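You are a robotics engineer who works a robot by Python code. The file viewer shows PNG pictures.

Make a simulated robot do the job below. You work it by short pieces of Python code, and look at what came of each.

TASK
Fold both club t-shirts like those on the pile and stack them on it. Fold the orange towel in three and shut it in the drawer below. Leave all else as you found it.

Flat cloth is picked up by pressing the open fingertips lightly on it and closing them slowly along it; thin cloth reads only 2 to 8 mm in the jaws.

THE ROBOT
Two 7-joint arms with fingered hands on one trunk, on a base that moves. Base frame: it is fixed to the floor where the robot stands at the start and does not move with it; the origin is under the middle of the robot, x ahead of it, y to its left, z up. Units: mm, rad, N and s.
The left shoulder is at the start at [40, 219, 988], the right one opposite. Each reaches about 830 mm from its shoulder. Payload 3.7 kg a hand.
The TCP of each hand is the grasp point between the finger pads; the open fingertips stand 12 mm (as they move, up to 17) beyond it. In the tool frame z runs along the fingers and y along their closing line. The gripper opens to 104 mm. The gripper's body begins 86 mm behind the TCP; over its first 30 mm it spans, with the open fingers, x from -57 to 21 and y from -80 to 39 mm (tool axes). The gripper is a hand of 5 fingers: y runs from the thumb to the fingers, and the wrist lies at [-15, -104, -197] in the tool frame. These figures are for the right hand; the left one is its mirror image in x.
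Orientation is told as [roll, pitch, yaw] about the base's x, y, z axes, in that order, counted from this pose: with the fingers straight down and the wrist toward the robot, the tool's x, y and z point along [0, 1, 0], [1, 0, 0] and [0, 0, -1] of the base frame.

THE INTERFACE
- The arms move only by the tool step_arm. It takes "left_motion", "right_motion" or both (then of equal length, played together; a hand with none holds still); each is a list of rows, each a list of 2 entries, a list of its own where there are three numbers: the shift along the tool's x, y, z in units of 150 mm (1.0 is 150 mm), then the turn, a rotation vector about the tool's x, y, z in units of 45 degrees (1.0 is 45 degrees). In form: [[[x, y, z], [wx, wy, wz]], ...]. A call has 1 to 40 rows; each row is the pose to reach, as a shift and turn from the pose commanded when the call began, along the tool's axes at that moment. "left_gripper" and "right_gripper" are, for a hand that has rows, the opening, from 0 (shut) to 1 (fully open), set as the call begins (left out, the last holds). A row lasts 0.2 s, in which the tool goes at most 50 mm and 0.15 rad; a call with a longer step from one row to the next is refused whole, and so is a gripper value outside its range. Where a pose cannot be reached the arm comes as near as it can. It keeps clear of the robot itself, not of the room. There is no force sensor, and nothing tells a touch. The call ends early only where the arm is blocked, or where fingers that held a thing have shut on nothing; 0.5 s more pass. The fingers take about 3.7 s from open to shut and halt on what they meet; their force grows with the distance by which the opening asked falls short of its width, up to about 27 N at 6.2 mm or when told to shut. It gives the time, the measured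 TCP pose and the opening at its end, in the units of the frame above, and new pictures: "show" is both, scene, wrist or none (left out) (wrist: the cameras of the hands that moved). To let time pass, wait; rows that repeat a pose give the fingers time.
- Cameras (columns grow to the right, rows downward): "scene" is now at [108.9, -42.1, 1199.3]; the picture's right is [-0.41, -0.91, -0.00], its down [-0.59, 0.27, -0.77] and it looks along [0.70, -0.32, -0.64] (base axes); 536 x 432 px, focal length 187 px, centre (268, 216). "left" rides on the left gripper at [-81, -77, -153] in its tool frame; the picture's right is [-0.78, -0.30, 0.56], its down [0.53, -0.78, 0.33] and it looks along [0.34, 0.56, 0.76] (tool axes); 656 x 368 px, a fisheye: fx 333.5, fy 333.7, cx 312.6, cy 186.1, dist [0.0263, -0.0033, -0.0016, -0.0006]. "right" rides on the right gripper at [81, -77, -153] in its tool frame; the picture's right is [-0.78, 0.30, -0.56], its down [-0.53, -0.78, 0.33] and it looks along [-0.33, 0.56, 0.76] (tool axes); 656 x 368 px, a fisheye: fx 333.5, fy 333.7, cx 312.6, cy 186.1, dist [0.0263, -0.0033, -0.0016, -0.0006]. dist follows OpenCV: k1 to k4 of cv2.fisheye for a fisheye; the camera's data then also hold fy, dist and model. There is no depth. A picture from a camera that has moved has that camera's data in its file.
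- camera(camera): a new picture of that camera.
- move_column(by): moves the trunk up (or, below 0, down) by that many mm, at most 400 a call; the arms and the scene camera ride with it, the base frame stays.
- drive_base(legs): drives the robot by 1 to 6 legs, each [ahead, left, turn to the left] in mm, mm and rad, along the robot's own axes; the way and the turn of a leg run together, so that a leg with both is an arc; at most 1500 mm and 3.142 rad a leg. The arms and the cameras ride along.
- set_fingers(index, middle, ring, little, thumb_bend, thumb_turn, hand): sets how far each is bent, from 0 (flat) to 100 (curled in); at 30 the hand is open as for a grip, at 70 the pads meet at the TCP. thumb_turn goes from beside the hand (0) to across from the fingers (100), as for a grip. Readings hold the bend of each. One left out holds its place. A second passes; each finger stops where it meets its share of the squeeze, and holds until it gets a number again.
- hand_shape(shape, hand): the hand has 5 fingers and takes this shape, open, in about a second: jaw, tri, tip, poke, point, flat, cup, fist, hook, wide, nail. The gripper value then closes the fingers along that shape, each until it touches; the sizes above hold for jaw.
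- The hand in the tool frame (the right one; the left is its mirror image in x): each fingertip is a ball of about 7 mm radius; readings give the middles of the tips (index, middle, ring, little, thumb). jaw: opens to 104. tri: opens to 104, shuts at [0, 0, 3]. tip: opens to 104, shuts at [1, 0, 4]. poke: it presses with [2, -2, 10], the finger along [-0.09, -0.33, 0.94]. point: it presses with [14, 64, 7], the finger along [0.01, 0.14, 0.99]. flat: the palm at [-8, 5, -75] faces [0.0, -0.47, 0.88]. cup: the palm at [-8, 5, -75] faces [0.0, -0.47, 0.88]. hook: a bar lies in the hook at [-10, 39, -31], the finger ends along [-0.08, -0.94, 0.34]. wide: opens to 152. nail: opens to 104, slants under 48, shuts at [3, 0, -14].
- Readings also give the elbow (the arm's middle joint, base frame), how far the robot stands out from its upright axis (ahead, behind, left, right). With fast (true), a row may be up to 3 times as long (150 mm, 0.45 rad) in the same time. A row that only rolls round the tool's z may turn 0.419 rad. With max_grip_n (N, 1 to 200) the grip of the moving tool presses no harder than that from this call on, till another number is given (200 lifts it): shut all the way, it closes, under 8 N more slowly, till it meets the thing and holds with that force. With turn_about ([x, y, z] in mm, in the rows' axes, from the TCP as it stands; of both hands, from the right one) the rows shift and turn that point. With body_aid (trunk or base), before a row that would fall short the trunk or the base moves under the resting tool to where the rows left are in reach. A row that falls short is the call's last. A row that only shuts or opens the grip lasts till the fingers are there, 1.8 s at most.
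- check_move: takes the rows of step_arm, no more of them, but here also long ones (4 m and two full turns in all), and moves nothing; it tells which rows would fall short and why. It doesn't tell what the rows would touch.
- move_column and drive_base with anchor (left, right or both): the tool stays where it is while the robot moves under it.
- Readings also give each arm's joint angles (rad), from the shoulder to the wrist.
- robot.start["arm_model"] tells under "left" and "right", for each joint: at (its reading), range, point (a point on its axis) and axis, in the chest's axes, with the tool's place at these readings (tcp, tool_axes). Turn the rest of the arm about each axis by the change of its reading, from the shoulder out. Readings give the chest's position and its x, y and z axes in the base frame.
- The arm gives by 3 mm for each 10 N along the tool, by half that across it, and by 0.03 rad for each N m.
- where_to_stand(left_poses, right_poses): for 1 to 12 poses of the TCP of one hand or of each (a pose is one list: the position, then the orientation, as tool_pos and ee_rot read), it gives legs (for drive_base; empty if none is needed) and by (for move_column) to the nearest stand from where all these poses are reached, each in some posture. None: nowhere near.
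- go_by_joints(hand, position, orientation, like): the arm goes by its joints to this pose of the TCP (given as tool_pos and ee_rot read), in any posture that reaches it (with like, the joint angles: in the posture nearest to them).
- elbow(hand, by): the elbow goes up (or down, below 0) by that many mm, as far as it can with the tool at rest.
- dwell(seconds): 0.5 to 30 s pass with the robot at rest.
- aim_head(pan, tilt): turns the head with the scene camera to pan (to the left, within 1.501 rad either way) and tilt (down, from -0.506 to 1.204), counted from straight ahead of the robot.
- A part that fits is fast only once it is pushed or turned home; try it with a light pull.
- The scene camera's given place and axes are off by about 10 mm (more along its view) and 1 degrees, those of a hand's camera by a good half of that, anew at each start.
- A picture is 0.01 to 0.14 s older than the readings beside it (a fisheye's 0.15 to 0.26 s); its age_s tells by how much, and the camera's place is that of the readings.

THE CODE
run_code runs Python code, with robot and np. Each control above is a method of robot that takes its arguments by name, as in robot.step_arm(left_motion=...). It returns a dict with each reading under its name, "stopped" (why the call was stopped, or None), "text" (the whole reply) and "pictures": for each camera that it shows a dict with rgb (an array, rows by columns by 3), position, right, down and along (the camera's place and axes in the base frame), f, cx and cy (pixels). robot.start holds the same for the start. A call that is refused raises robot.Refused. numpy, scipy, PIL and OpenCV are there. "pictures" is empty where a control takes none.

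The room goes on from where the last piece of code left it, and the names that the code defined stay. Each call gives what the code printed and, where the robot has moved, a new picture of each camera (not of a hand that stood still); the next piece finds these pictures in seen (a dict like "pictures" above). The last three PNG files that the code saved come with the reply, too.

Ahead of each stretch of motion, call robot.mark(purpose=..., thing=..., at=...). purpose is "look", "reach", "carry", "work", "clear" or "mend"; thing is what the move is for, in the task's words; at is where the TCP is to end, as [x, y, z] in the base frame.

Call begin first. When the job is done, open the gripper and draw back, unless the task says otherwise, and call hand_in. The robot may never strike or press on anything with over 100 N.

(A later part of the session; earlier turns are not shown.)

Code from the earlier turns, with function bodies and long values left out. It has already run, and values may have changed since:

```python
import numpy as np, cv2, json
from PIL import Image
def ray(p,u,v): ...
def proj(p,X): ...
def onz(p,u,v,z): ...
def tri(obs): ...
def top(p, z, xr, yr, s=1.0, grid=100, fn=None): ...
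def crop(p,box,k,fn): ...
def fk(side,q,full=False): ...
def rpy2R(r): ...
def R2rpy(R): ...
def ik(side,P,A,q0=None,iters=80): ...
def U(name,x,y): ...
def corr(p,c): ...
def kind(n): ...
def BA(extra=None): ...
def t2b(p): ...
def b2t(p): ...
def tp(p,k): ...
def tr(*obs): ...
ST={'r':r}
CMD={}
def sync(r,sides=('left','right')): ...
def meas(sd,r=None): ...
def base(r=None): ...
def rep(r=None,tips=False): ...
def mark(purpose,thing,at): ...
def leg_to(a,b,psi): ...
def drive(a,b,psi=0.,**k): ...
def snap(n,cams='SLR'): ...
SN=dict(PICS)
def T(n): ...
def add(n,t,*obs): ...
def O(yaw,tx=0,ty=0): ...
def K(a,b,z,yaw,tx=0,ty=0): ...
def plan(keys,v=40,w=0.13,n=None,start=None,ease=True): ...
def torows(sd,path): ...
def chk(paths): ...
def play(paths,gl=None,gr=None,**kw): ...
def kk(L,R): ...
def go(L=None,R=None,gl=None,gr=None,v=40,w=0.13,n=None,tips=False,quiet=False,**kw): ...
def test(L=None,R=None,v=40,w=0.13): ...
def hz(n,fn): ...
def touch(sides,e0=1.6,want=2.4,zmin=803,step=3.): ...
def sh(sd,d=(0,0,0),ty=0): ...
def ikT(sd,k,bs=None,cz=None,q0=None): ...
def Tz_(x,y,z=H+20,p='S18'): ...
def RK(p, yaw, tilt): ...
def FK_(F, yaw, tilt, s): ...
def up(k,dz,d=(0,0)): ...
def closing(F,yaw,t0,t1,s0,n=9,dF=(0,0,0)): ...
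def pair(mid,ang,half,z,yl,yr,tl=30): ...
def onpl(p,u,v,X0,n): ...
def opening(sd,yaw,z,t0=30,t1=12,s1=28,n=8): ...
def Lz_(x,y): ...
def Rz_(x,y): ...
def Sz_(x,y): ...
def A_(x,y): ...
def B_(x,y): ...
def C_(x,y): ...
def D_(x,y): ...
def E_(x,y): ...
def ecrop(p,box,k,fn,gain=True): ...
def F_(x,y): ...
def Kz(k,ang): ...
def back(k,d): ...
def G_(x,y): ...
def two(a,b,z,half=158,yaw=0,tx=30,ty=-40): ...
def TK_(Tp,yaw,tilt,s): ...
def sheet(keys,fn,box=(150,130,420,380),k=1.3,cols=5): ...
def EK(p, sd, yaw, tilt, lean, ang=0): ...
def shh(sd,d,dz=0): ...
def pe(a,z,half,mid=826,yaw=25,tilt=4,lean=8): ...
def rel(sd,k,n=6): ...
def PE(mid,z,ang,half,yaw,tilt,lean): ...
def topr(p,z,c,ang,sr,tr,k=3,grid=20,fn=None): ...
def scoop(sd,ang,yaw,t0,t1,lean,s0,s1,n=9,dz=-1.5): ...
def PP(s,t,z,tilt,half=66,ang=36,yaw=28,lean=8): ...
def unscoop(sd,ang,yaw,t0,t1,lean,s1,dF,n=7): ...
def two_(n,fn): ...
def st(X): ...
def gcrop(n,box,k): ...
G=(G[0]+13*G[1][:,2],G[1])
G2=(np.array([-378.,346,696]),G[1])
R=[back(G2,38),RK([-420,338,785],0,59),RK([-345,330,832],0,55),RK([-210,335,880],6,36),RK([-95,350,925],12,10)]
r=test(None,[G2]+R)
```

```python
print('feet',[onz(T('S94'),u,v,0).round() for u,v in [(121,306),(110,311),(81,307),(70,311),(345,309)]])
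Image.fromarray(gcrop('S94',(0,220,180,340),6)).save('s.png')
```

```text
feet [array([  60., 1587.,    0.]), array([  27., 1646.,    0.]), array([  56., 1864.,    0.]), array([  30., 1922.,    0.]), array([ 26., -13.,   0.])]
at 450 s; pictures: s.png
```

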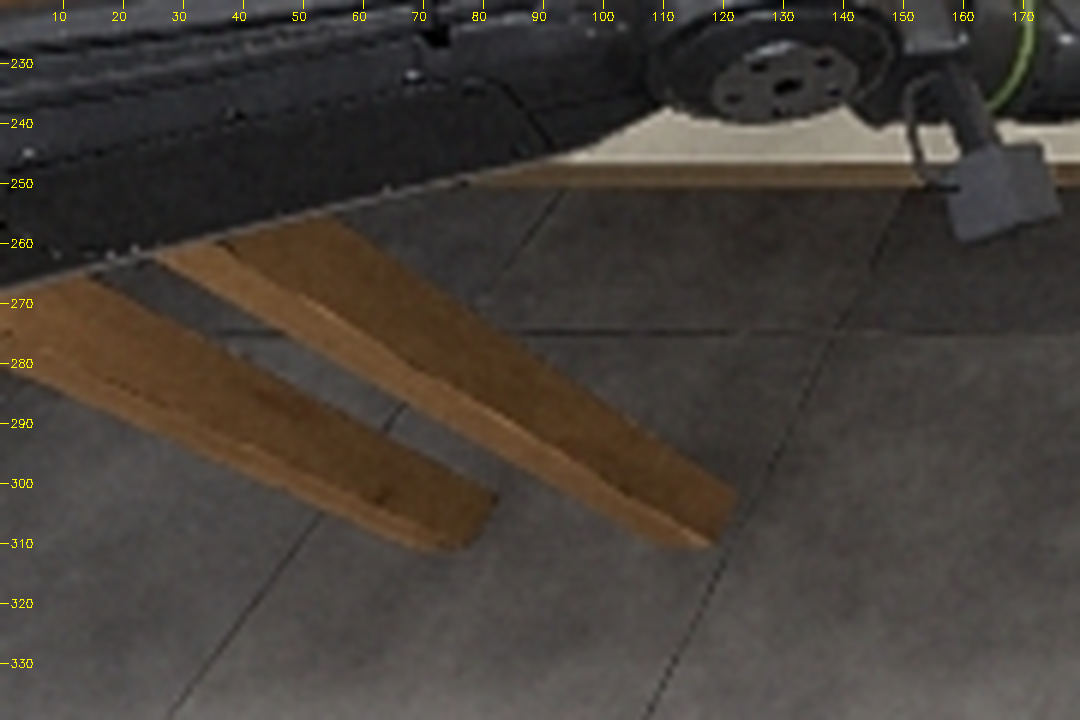

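```python
mark('reach','orange towel',(222,1083,925))
c=base()
r=robot.drive_base(legs=[[20.,250.,0.],[float(-205-c[0]-20),float(1300-c[1]-250),0.]]); ST['r']=r; sync(r); rep(r)
snap(95)
top(T('S95'),806,(250,700),(1050,1700),1.7,20,'ts.png')
Image.fromarray(SN['R95']['rgb']).resize((1312,736),Image.LANCZOS).save('r.png')
```

```text
t 455.1 stopped None base [-202.122 1285.768   -0.004] chest z 1220.1
  left [ 217.9 1465.9  954. ] [ -0.2   0.  -45. ] err [0. 0. 0.] w 40.8 q [ 1.54  1.13 -1.78  2.14  1.22 -0.76  0.35] elb [ -12. 1785. 1211.]
  right [ 233.  1070.9  924.8] [ -0.  -10.   11.8] err [0. 0. 0.] w 36.4 q [ 0.07  0.24  0.03  2.28  0.35 -1.5  -0.02] elb [-124.  993.  915.]
at 455 s; pictures: scene, right, left, ts.png, r.png
```

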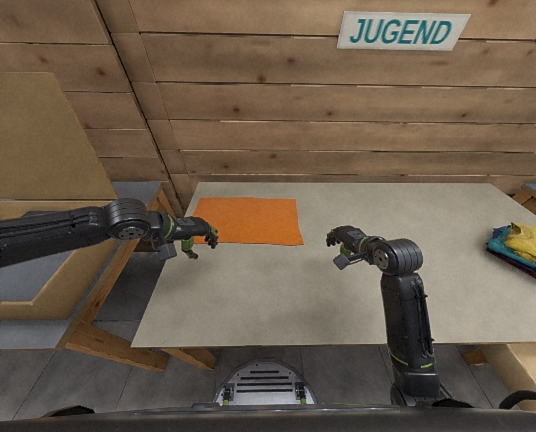

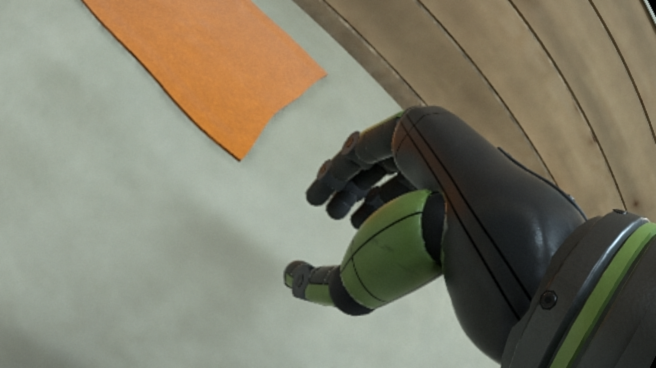

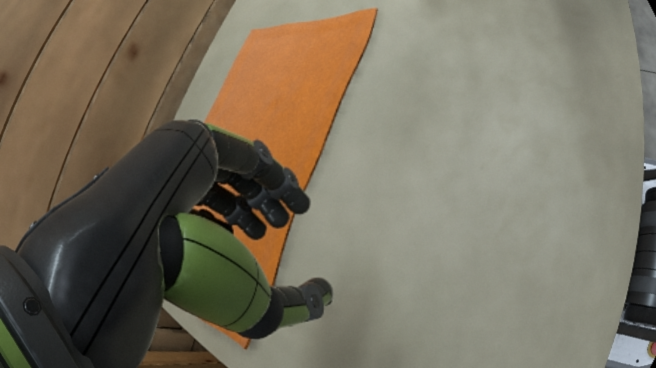

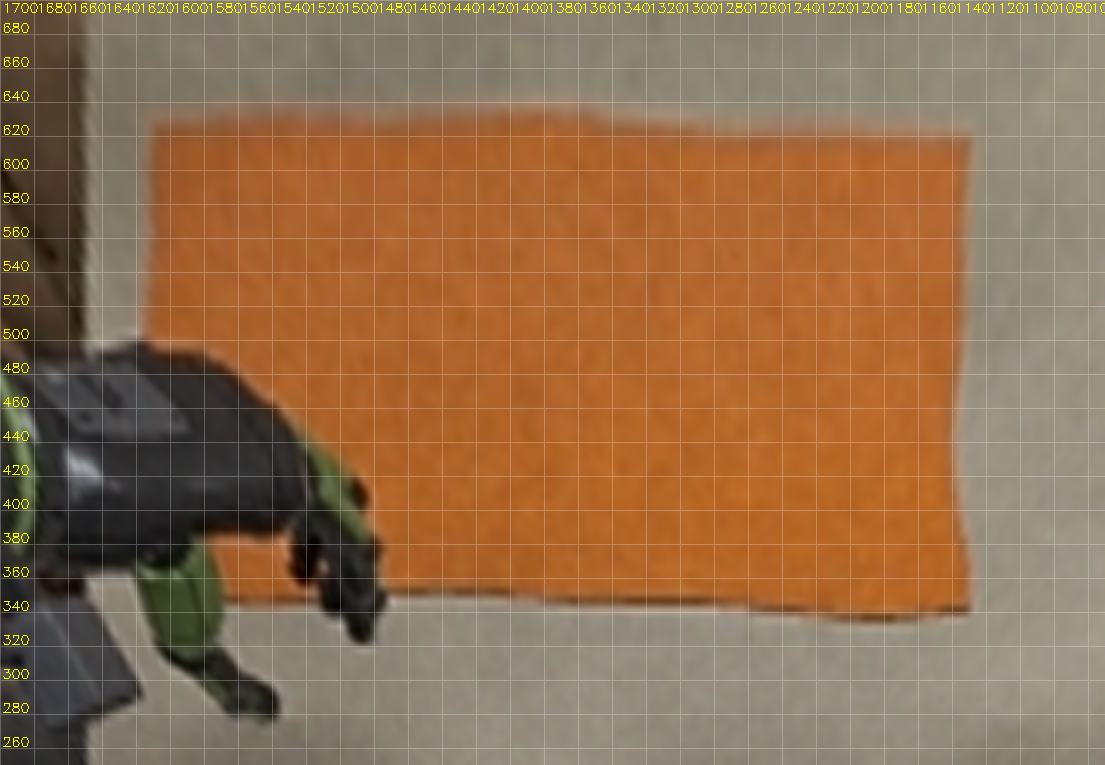

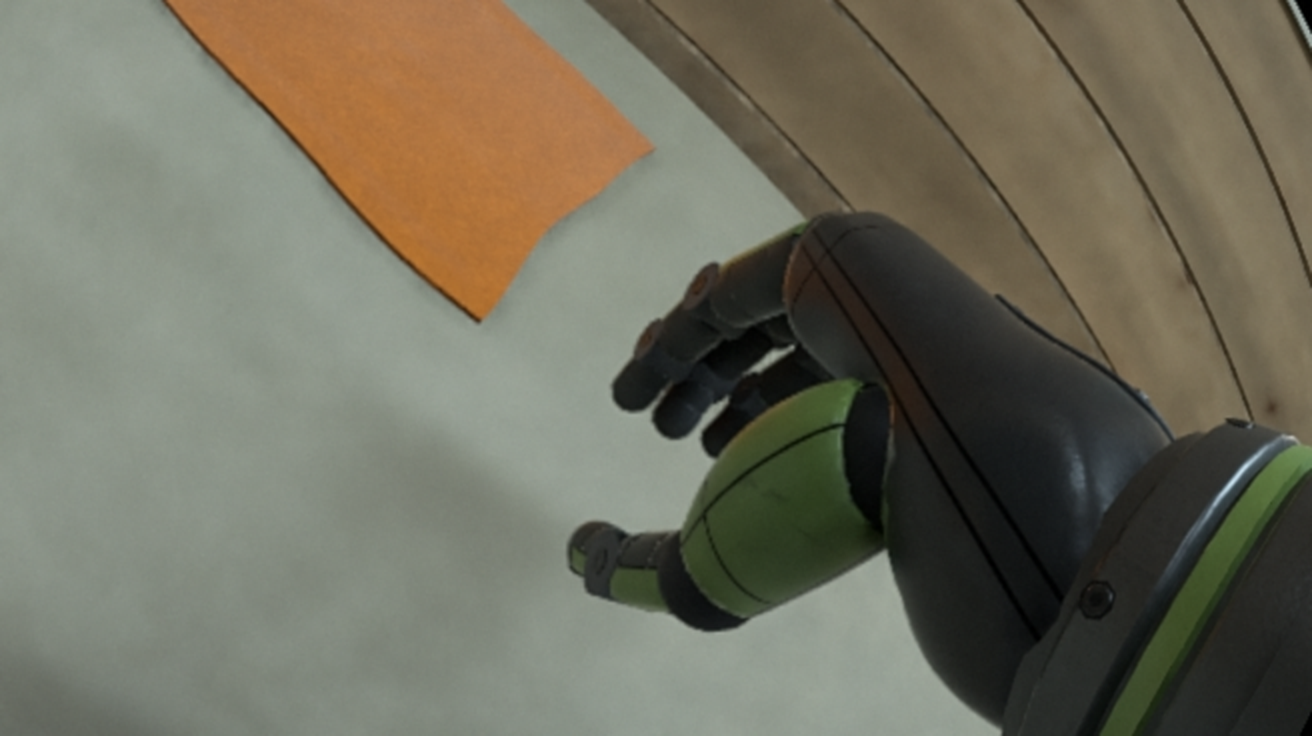

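```python
L=[K(330,1545,880,-52),K(380,1568,835,-55),K(380,1568,822,-55)]
R=[RK([320,1145,875],42,3),K(372,1178,835,55),K(372,1178,822,55)]
Ld=[K(96,1528,812,-55)]; Rd=[K(92,1138,812,55)]
r=test(L+Ld,R+Rd); assert 'every row' in r['text']
mark('reach','orange towel',(372,1178,815))
go(L,R,gl=0.36,gr=0.36,v=34,w=0.12)
touch(['left','right'],e0=0.3,want=2.2)
snap(96); hz(96,'h.png')
```

```text
every row is in reach
left fingertips at the last pose, as now bent (base frame): [[1073.0, 813.0, 808.0], [1089.0, 819.0, 808.0], [1104.0, 826.0, 811.0], [1119.0, 829.0, 825.0], [1058.0, 865.0, 809.0]]
right fingertips at the last pose, as now bent (base frame): [[992.0, 482.0, 809.0], [1004.0, 469.0, 810.0], [1016.0, 457.0, 813.0], [1026.0, 447.0, 825.0], [959.0, 443.0, 810.0]]
t 458.2 stopped None base [-202.122 1285.768   -0.004] chest z 1220.4
  left [ 379.8 1567.6  822. ] [  0.   0. -55.] err [-0.2 -0.4  0. ] w 38.0 q [ 1.18  0.76 -1.56  1.    2.06 -0.77 -1.04] elb [  60. 1711. 1129.]
  right [ 371.7 1177.8  823. ] [ 0.   0.2 55.2] err [-0.3 -0.2  1. ] w 38.0 q [ 0.66  0.22 -0.42  1.2   0.83 -1.24 -0.7 ] elb [  41. 1005.  987.]
touch {'left': (np.float64(817.6), np.float64(814.0)), 'right': (np.float64(819.7), np.float64(818.0))}
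at 459 s; pictures: scene, right, left, h.png
```

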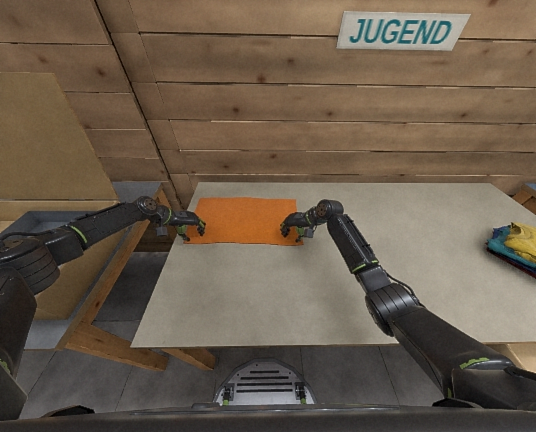

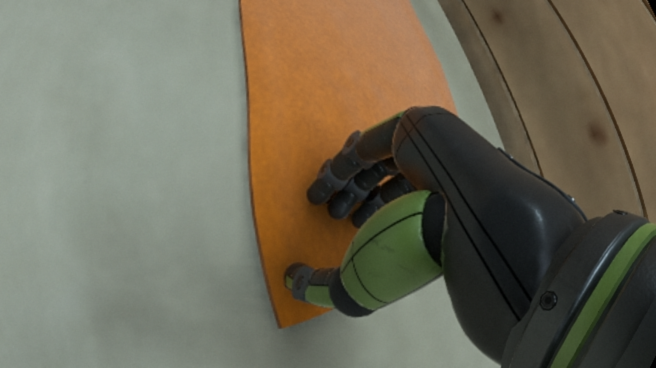

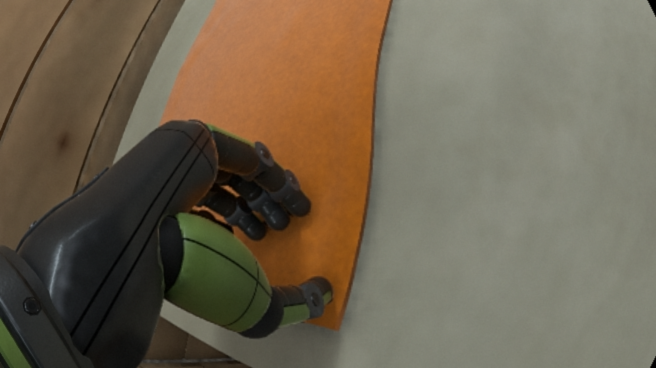

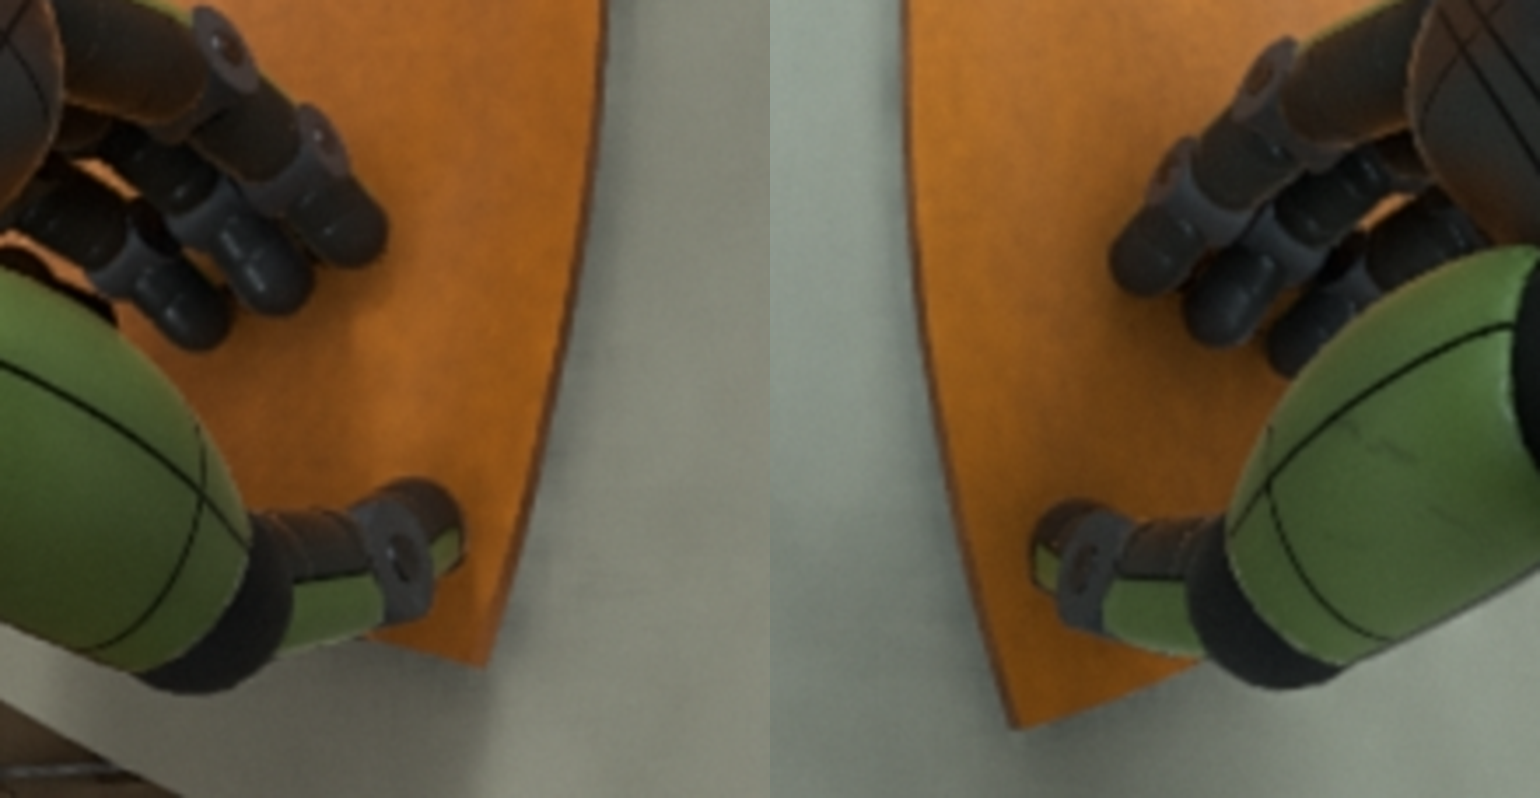

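```python
mark('work','orange towel',(92,1138,815))
go([K(379,1568,814.5,-55),K(280,1554,813.5,-55)],[K(371,1178,815.5,55),K(273,1163,814,55)],v=20)
snap(97); hz(97,'h.png'); top(T('S97'),806,(0,700),(1000,1700),1.3,50,'ts.png');
```

```text
t 461.6 stopped None base [-202.122 1285.768   -0.004] chest z 1220.0
  left [ 281.4 1553.2  816.4] [  0.2  -0.3 -54.9] err [ 1.4 -0.8  2.9] w 32.8 q [ 1.21  1.03 -1.74  1.53  1.86 -0.52 -0.74] elb [   3. 1768. 1154.]
  right [ 273.3 1162.9  818. ] [-0.2  0.  55.2] err [ 0.3 -0.1  4. ] w 37.2 q [ 0.37  0.37 -0.39  1.67  0.81 -1.3  -0.54] elb [-41. 961. 948.]
at 462 s; pictures: scene, right, left, h.png, ts.png
```

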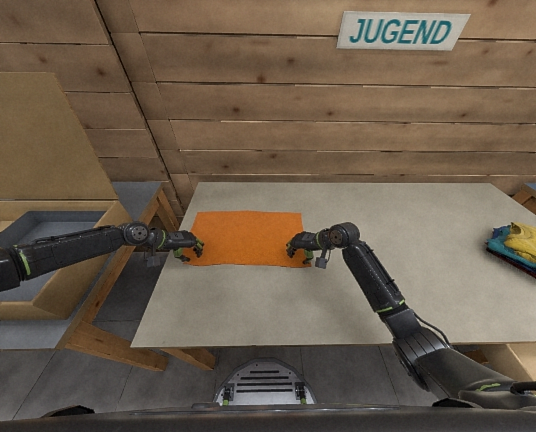

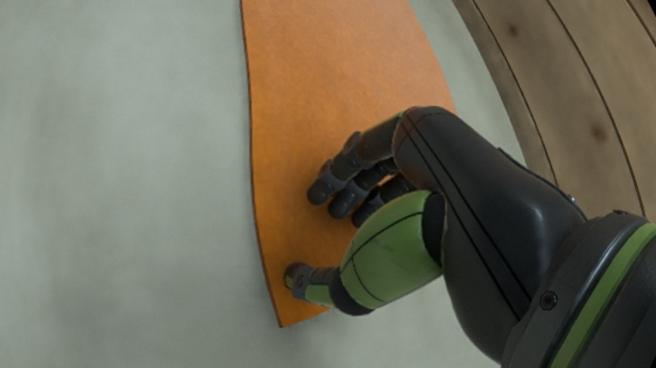

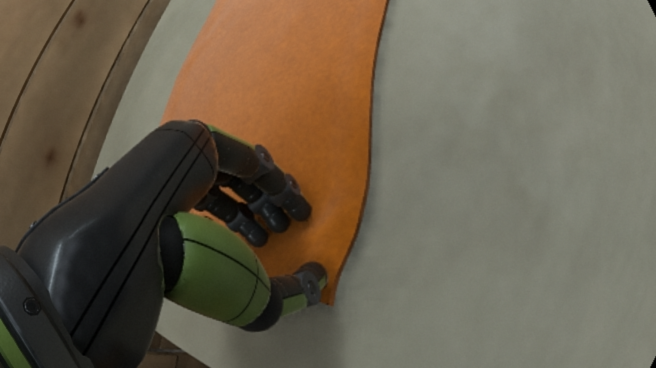

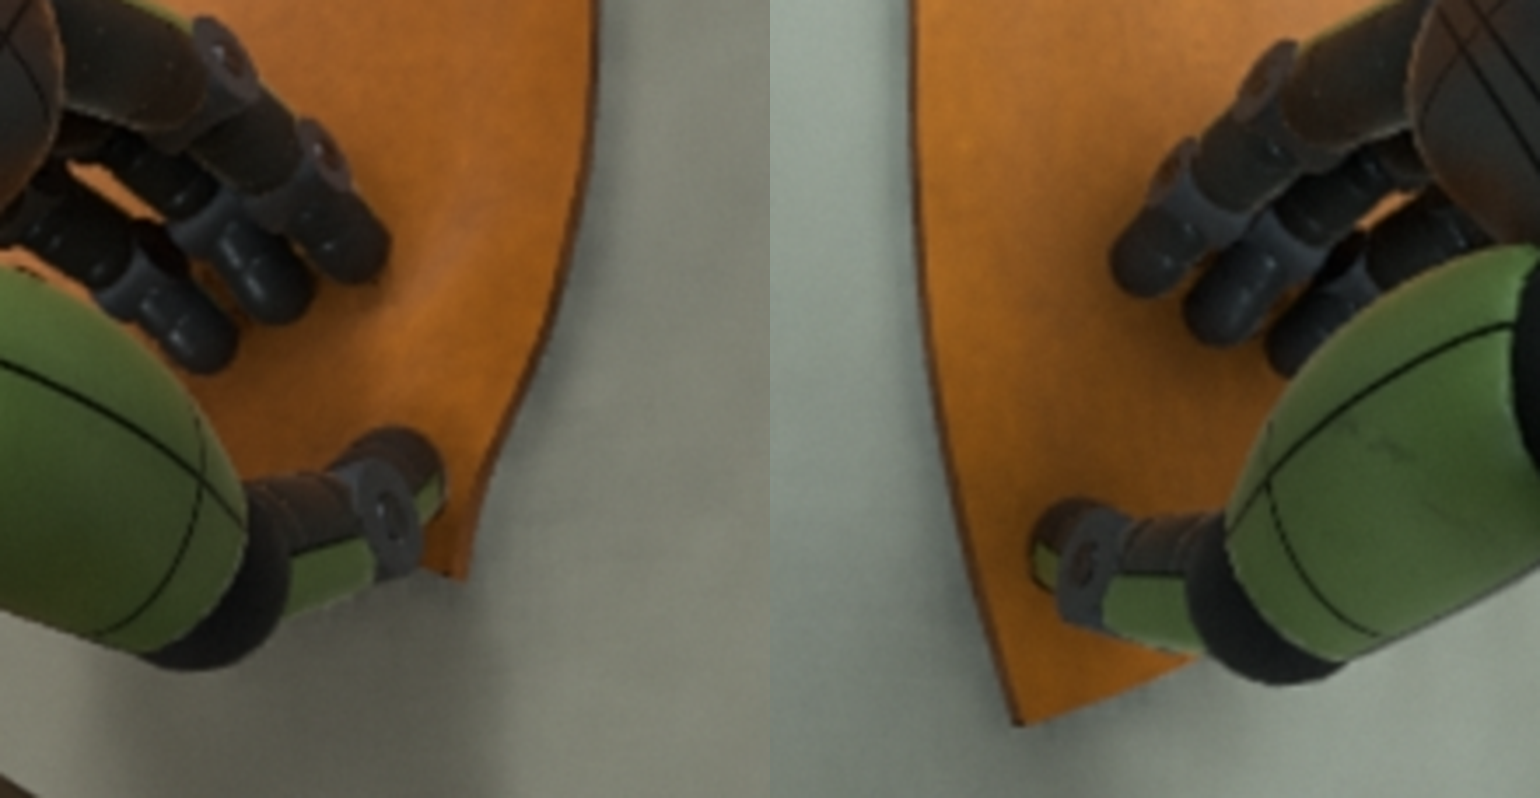

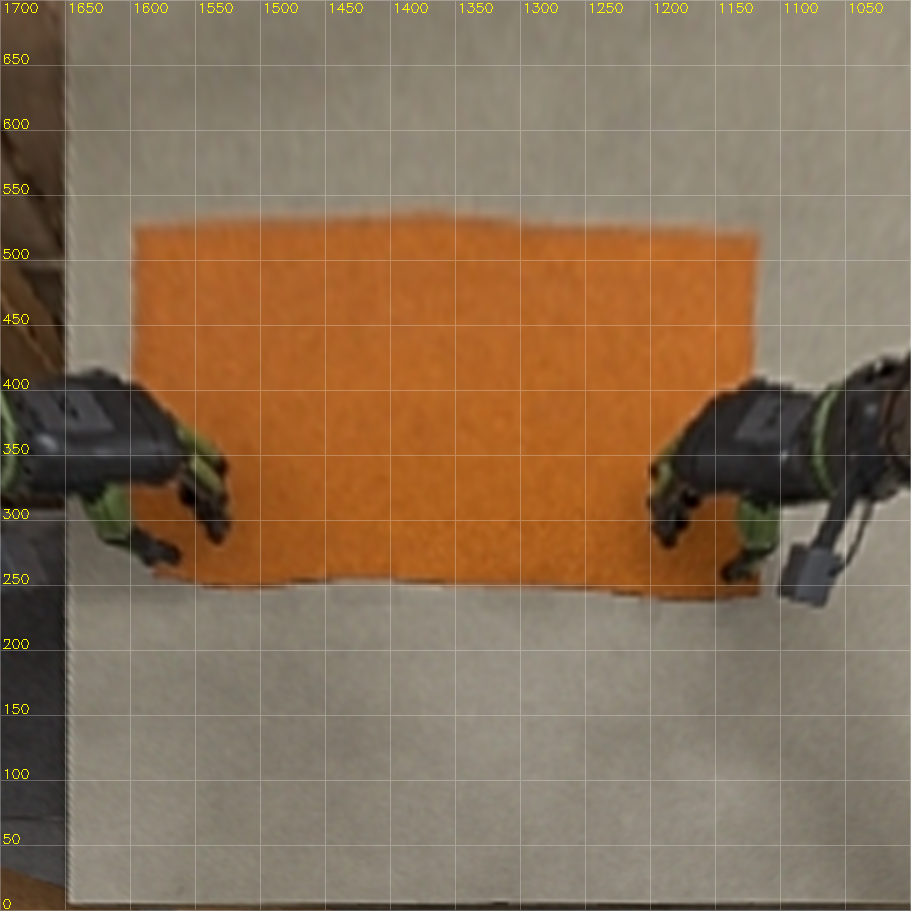

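```python
go([K(96,1528,812.8,-55)],[K(92,1138,813.5,55)],v=26)
snap(98,'S'); top(T('S98'),806,(0,420),(1000,1680),1.6,20,'ts.png')
L=[K(96,1529,845,-56),K(100,1350,875,-72),K(84,1130,858,-86),K(82,1108,843,-88)]
R=[K(94,1137,845,56),K(220,1110,880,72),K(305,1104,860,86),K(312,1104,843,88)]
r=test(L,R)
print([ikT('right',k) for k in R])
```

```text
t 464.3 stopped None base [-202.122 1285.768   -0.004] chest z 1220.6
  left [  96.  1527.7  815.2] [  0.3   0.  -55. ] err [-0.  -0.3  2.4] w 29.1 q [ 1.04  1.38 -1.84  2.18  0.9  -0.37  0.08] elb [ -99. 1815. 1178.]
  right [  91.9 1137.6  816.4] [-0.2  0.  55.1] err [-0.1 -0.4  2.9] w 35.1 q [-0.22  0.59 -0.26  2.27  0.75 -1.23 -0.41] elb [-204.  896.  957.]
every row is in reach
left fingertips at the last pose, as now bent (base frame): [[953.0, 415.0, 840.0], [969.0, 411.0, 839.0], [987.0, 414.0, 842.0], [1001.0, 409.0, 856.0], [966.0, 453.0, 841.0]]
right fingertips at the last pose, as now bent (base frame): [[1186.0, 405.0, 840.0], [1202.0, 401.0, 840.0], [1219.0, 398.0, 844.0], [1232.0, 395.0, 856.0], [1178.0, 354.0, 840.0]]
[(array([-0.17,  0.61, -0.25,  2.33,  0.8 , -1.31, -0.36]), np.float64(0.0), np.float64(0.0)), (array([ 0.37,  0.62, -0.35,  1.86,  1.19, -1.46, -0.72]), np.float64(0.4), np.float64(0.001)), (array([ 0.69,  0.49, -0.5 ,  1.31,  1.29, -1.52, -1.16]), np.float64(0.1), np.float64(0.0)), (array([ 0.71,  0.46, -0.52,  1.21,  1.29, -1.51, -1.25]), np.float64(0.1), np.float64(0.0))]
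at 464 s; pictures: scene, right, left, ts.png
```

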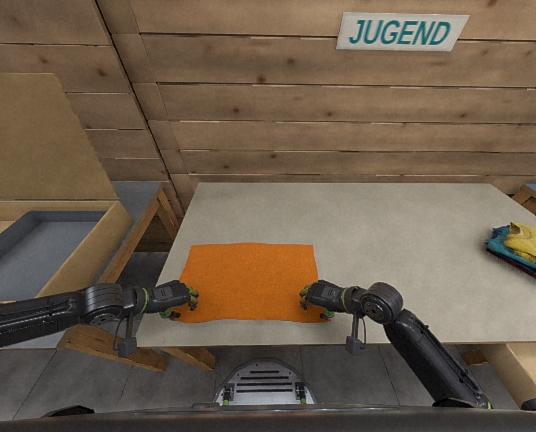

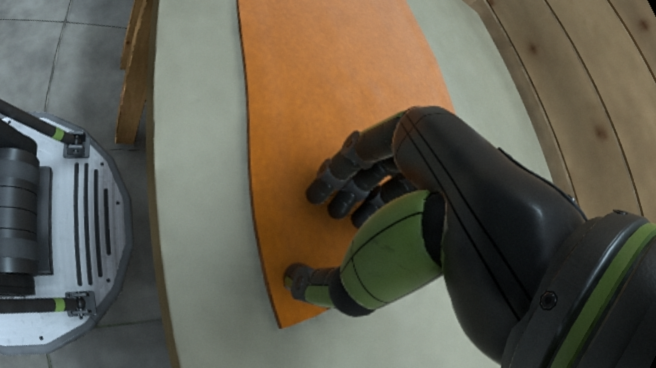

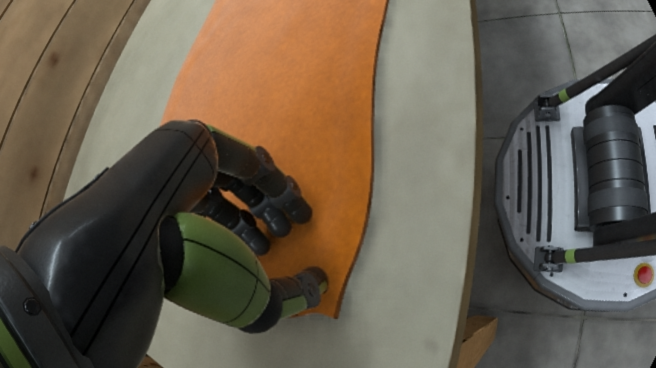

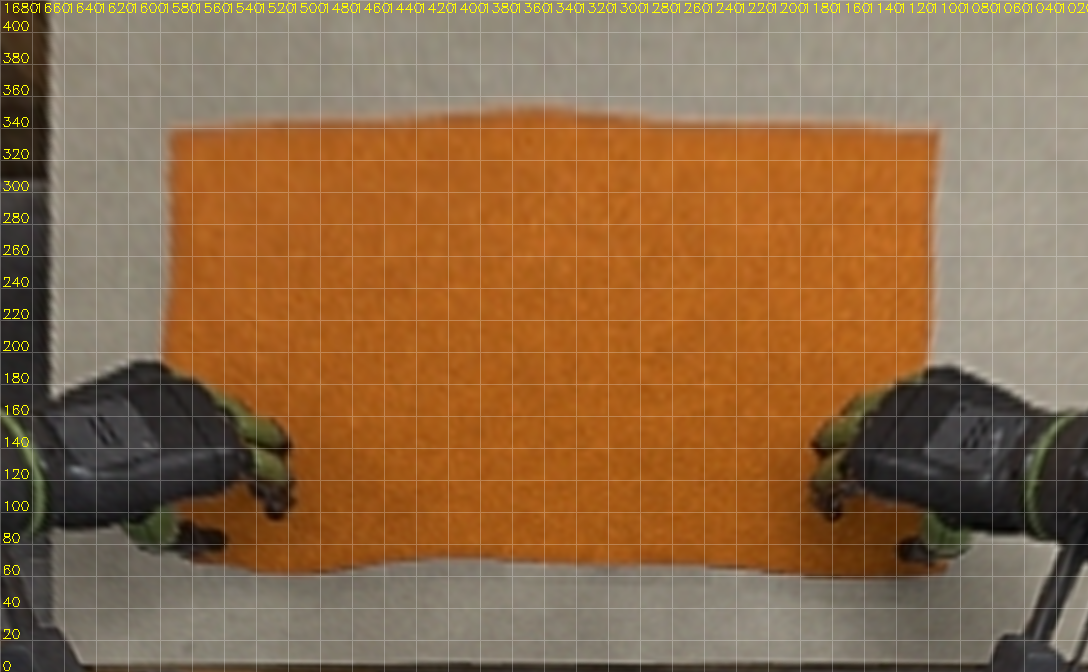

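```python
L=[K(95,1531,845,-56),K(100,1350,872,-72),K(84,1130,856,-86),K(81,1105,840,-88)]
R=[K(94,1137,845,56),K(220,1110,875,72),K(308,1105,856,86),K(316,1105,840,88)]
mark('reach','orange towel',(316,1105,840))
go(L,R,v=40,quiet=True)
r=robot.elbow(hand='right',by=110); ST['r']=r; rep(r)
snap(99)
a=top(T('L99'),806,(0,200),(1020,1200),3.5,20); b=top(T('R99'),806,(220,420),(1020,1200),3.5,20); Image.fromarray(np.hstack([a,b])).save('tt.png')
top(T('S99'),806,(0,420),(1000,1680),1.6,20,'ts.png');
```

```text
t 470.2 stopped None base [-202.122 1285.768   -0.004] chest z 1220.2
  left [  81.4 1103.   839.4] [  0.    0.1 -87.9] err [ 0.4 -2.  -0.6] w 35.1 q [ 1.12  0.04 -1.74  1.71  0.93 -0.84  0.27] elb [ 120. 1498. 1079.]
  right [ 315.7 1104.5  841. ] [-0.3  0.  88.1] err [-0.3 -0.5  1. ] w 39.0 q [ 1.15  0.7  -1.44  1.21  1.95 -1.04 -1.28] elb [  68.  879. 1118.]
at 470 s; pictures: scene, right, left, tt.png, ts.png
```

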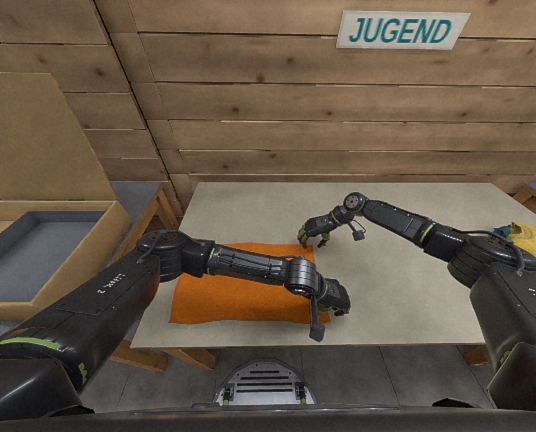

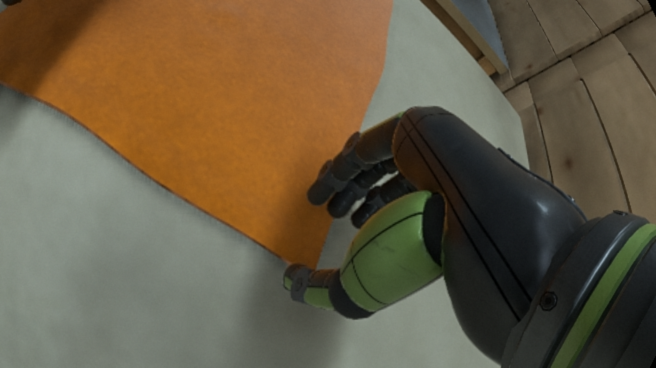

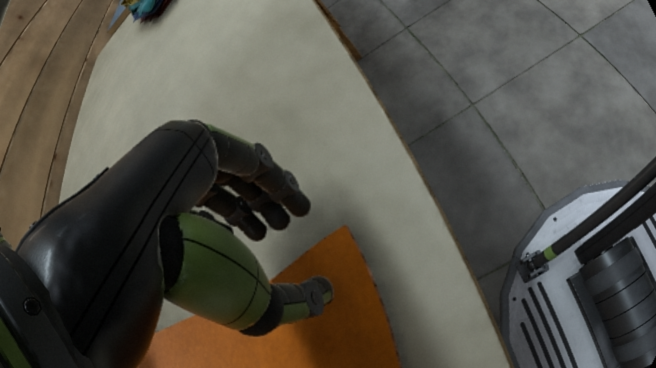

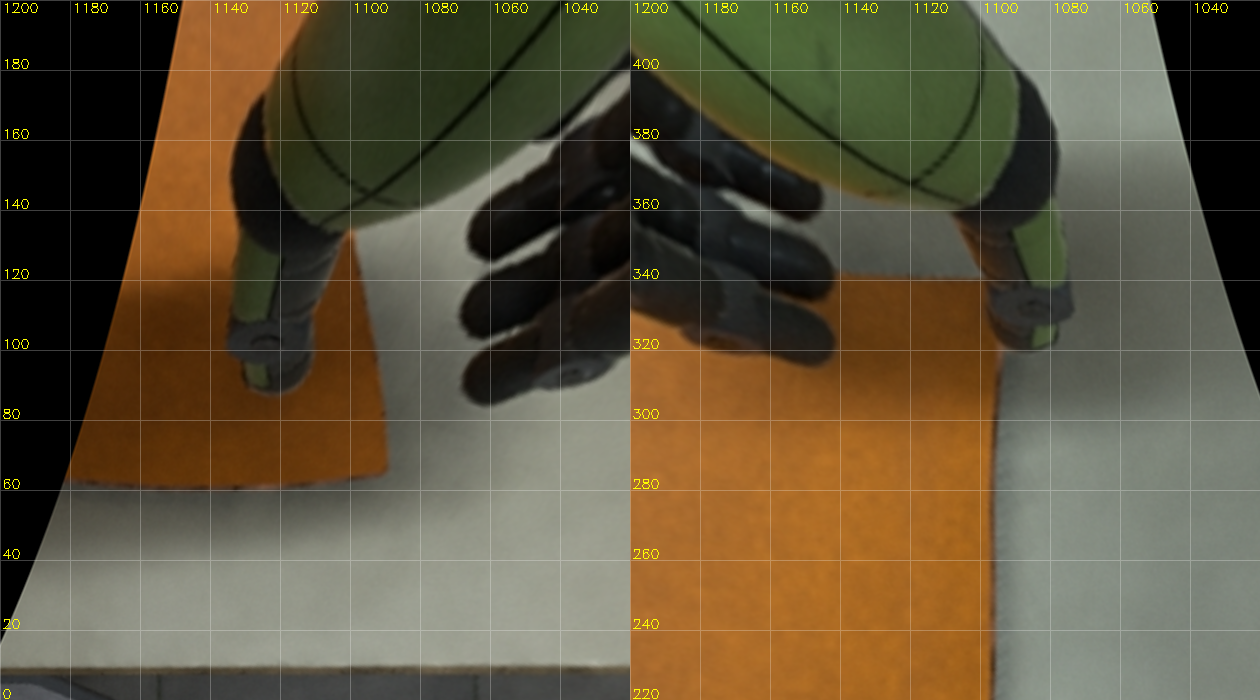

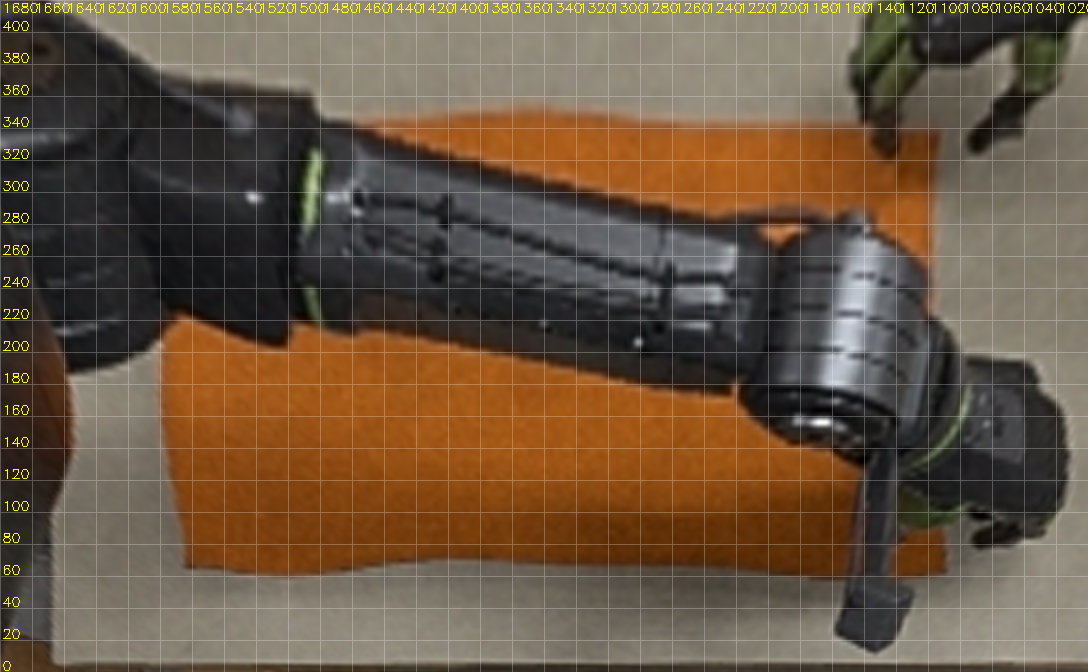

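```python
mark('reach','orange towel',(316,1106,816))
go([K(81,1103,817,-88)],[K(316,1106,819,88)],gl=0.36,v=14,quiet=True)
touch(['left','right'],e0=0.3,want=2.4)
mark('work','orange towel',(316,1124,816))
go([sh('left',ty=-18)],[sh('right',ty=18)],gl=0,gr=0,n=8,tips=True)
snap(100); hz(100,'h.png')
top(T('S100'),806,(0,420),(1000,1680),1.6,20,'ts.png');
```

```text
touch {'left': (np.float64(815.2), np.float64(813.0)), 'right': (np.float64(819.4), np.float64(816.9))}
t 476.8 stopped None base [-202.122 1285.768   -0.004] chest z 1220.0
  left [  81.2 1119.3  815.3] [  0.2   0.  -88. ] err [ 0.9 -1.7  2.3] w 0.0 q [ 1.09  0.08 -1.78  1.71  0.89 -0.78  0.26] elb [ 115. 1513. 1070.]
     tips [[-6.2, 0.3, 4.1], [10.4, -0.2, 4.1], [27.6, -1.2, 1.2], [42.9, 2.4, -11.5], [-0.1, -14.1, 3.6]] [71.0, 72.0, 72.0, 72.0, 65.0, 100.0]
  right [ 316.1 1122.8  819.9] [-0.2  0.  88. ] err [-0.5 -1.2  3. ] w 0.0 q [ 1.12  0.64 -1.46  1.16  1.94 -1.   -1.28] elb [  75.  893. 1108.]
     tips [[7.0, 4.2, 5.7], [-10.0, 3.8, 4.6], [-28.5, 0.0, 1.6], [-42.6, 1.7, -12.5], [-1.2, -11.4, 4.4]] [68.0, 71.0, 72.0, 72.0, 69.0, 100.0]
at 477 s; pictures: scene, right, left, h.png, ts.png
```

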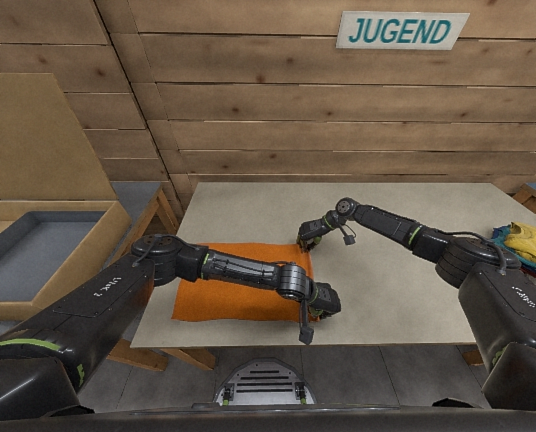

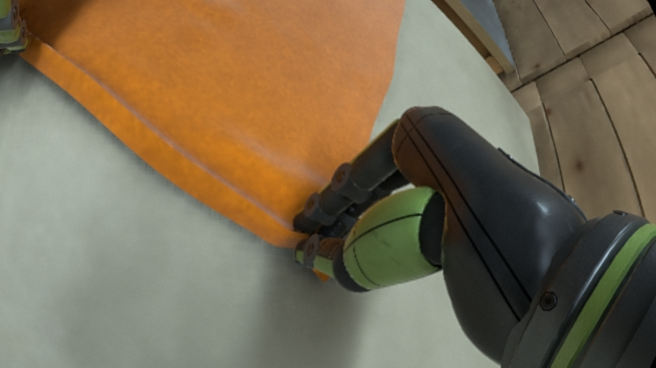

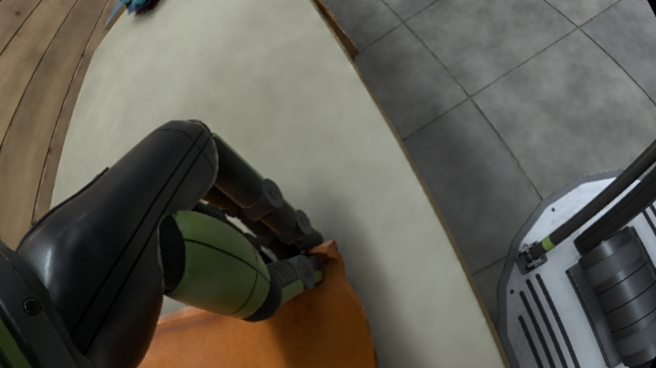

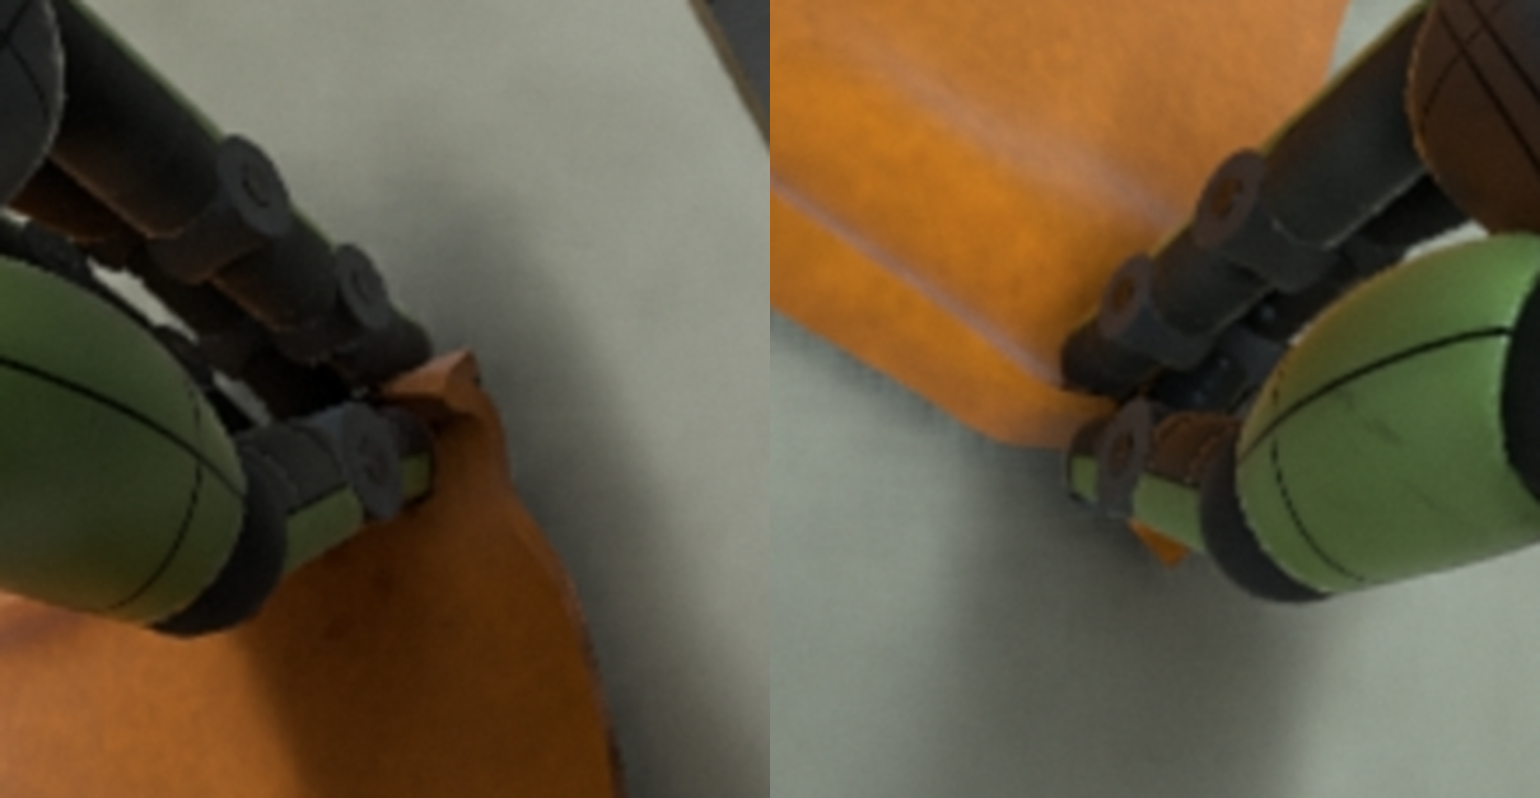

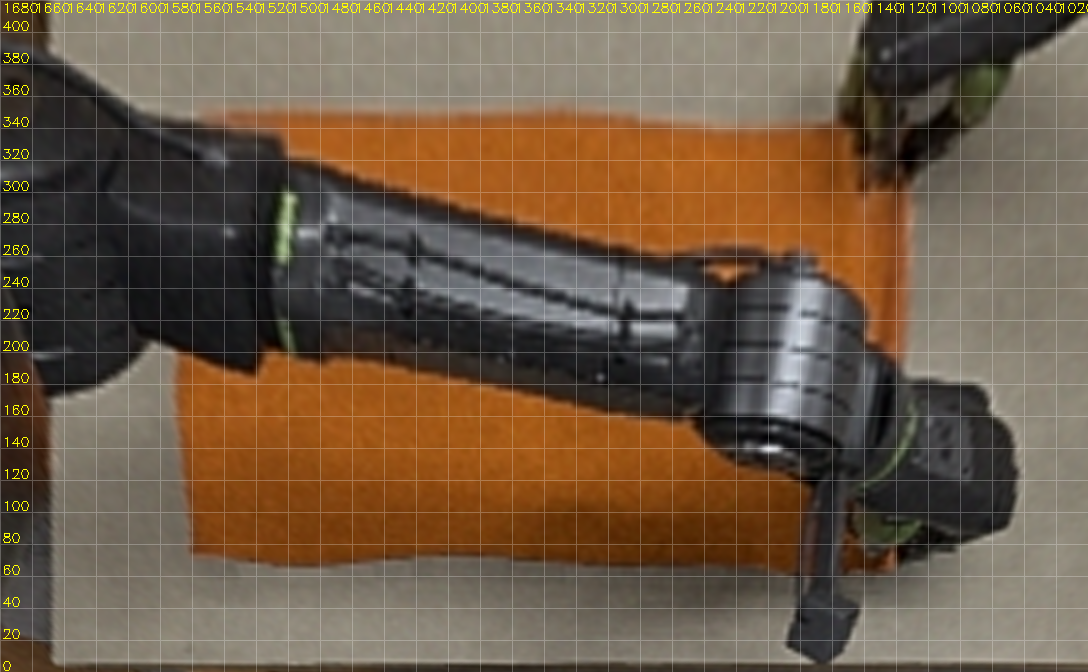

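```python
L=[RK([81,1130,845],-88,3),RK([81,1170,890],-88,10),RK([82,1235,908],-88,18),RK([83,1300,884],-88,26),RK([84,1342,836],-88,30)]
R=[RK([317,1133,848],88,-2),RK([318,1172,892],88,-6),RK([319,1237,910],88,-10),RK([320,1302,886],88,-13),RK([321,1344,839],88,-15)]
r=test(L,R,v=25); assert 'every row' in r['text']
mark('work','orange towel',(321,1344,839))
go(L,R,v=25,w=0.1,tips=True)
snap(101); hz(101,'h.png')
top(T('S101'),808,(0,420),(1100,1680),1.8,20,'ts.png');
top(T('R101'),810,(0,420),(1150,1650),1.8,20,'tr.png');
```

```text
every row is in reach
left fingertips at the last pose, as now bent (base frame): [[1009.0, 660.0, 833.0], [1026.0, 657.0, 833.0], [1043.0, 657.0, 835.0], [1059.0, 658.0, 847.0], [1018.0, 672.0, 826.0]]
right fingertips at the last pose, as now bent (base frame): [[1240.0, 615.0, 834.0], [1257.0, 611.0, 834.0], [1273.0, 604.0, 839.0], [1288.0, 605.0, 851.0], [1244.0, 599.0, 839.0]]
t 480.3 stopped None base [-202.144 1285.865   -0.004] chest z 1220.3
  left [  84.7 1343.7  835.6] [  0.1 -29.9 -88.2] err [ 0.7  1.7 -0.4] w 0.0 q [ 1.46  0.78 -2.48  1.98  0.91  0.42  0.01] elb [  66. 1722. 1179.]
     tips [[-6.2, 0.3, 4.1], [10.4, -0.2, 4.1], [27.6, -1.2, 1.2], [42.9, 2.4, -11.5], [-0.1, -14.1, 3.6]] [71.0, 72.0, 72.0, 72.0, 65.0, 100.0]
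  right [ 319.8 1345.4  840.1] [ 0.2 14.8 88. ] err [-1.2  1.4  1.1] w 0.0 q [ 1.3   0.02 -1.66  0.89  1.68 -1.02 -0.74] elb [ 140. 1083. 1133.]
     tips [[7.0, 4.2, 5.7], [-10.0, 3.8, 4.6], [-28.5, 0.0, 1.6], [-42.6, 1.7, -12.5], [-1.2, -11.4, 4.4]] [68.0, 71.0, 72.0, 72.0, 70.0, 100.0]
at 480 s; pictures: scene, right, left, h.png, ts.png, tr.png
```

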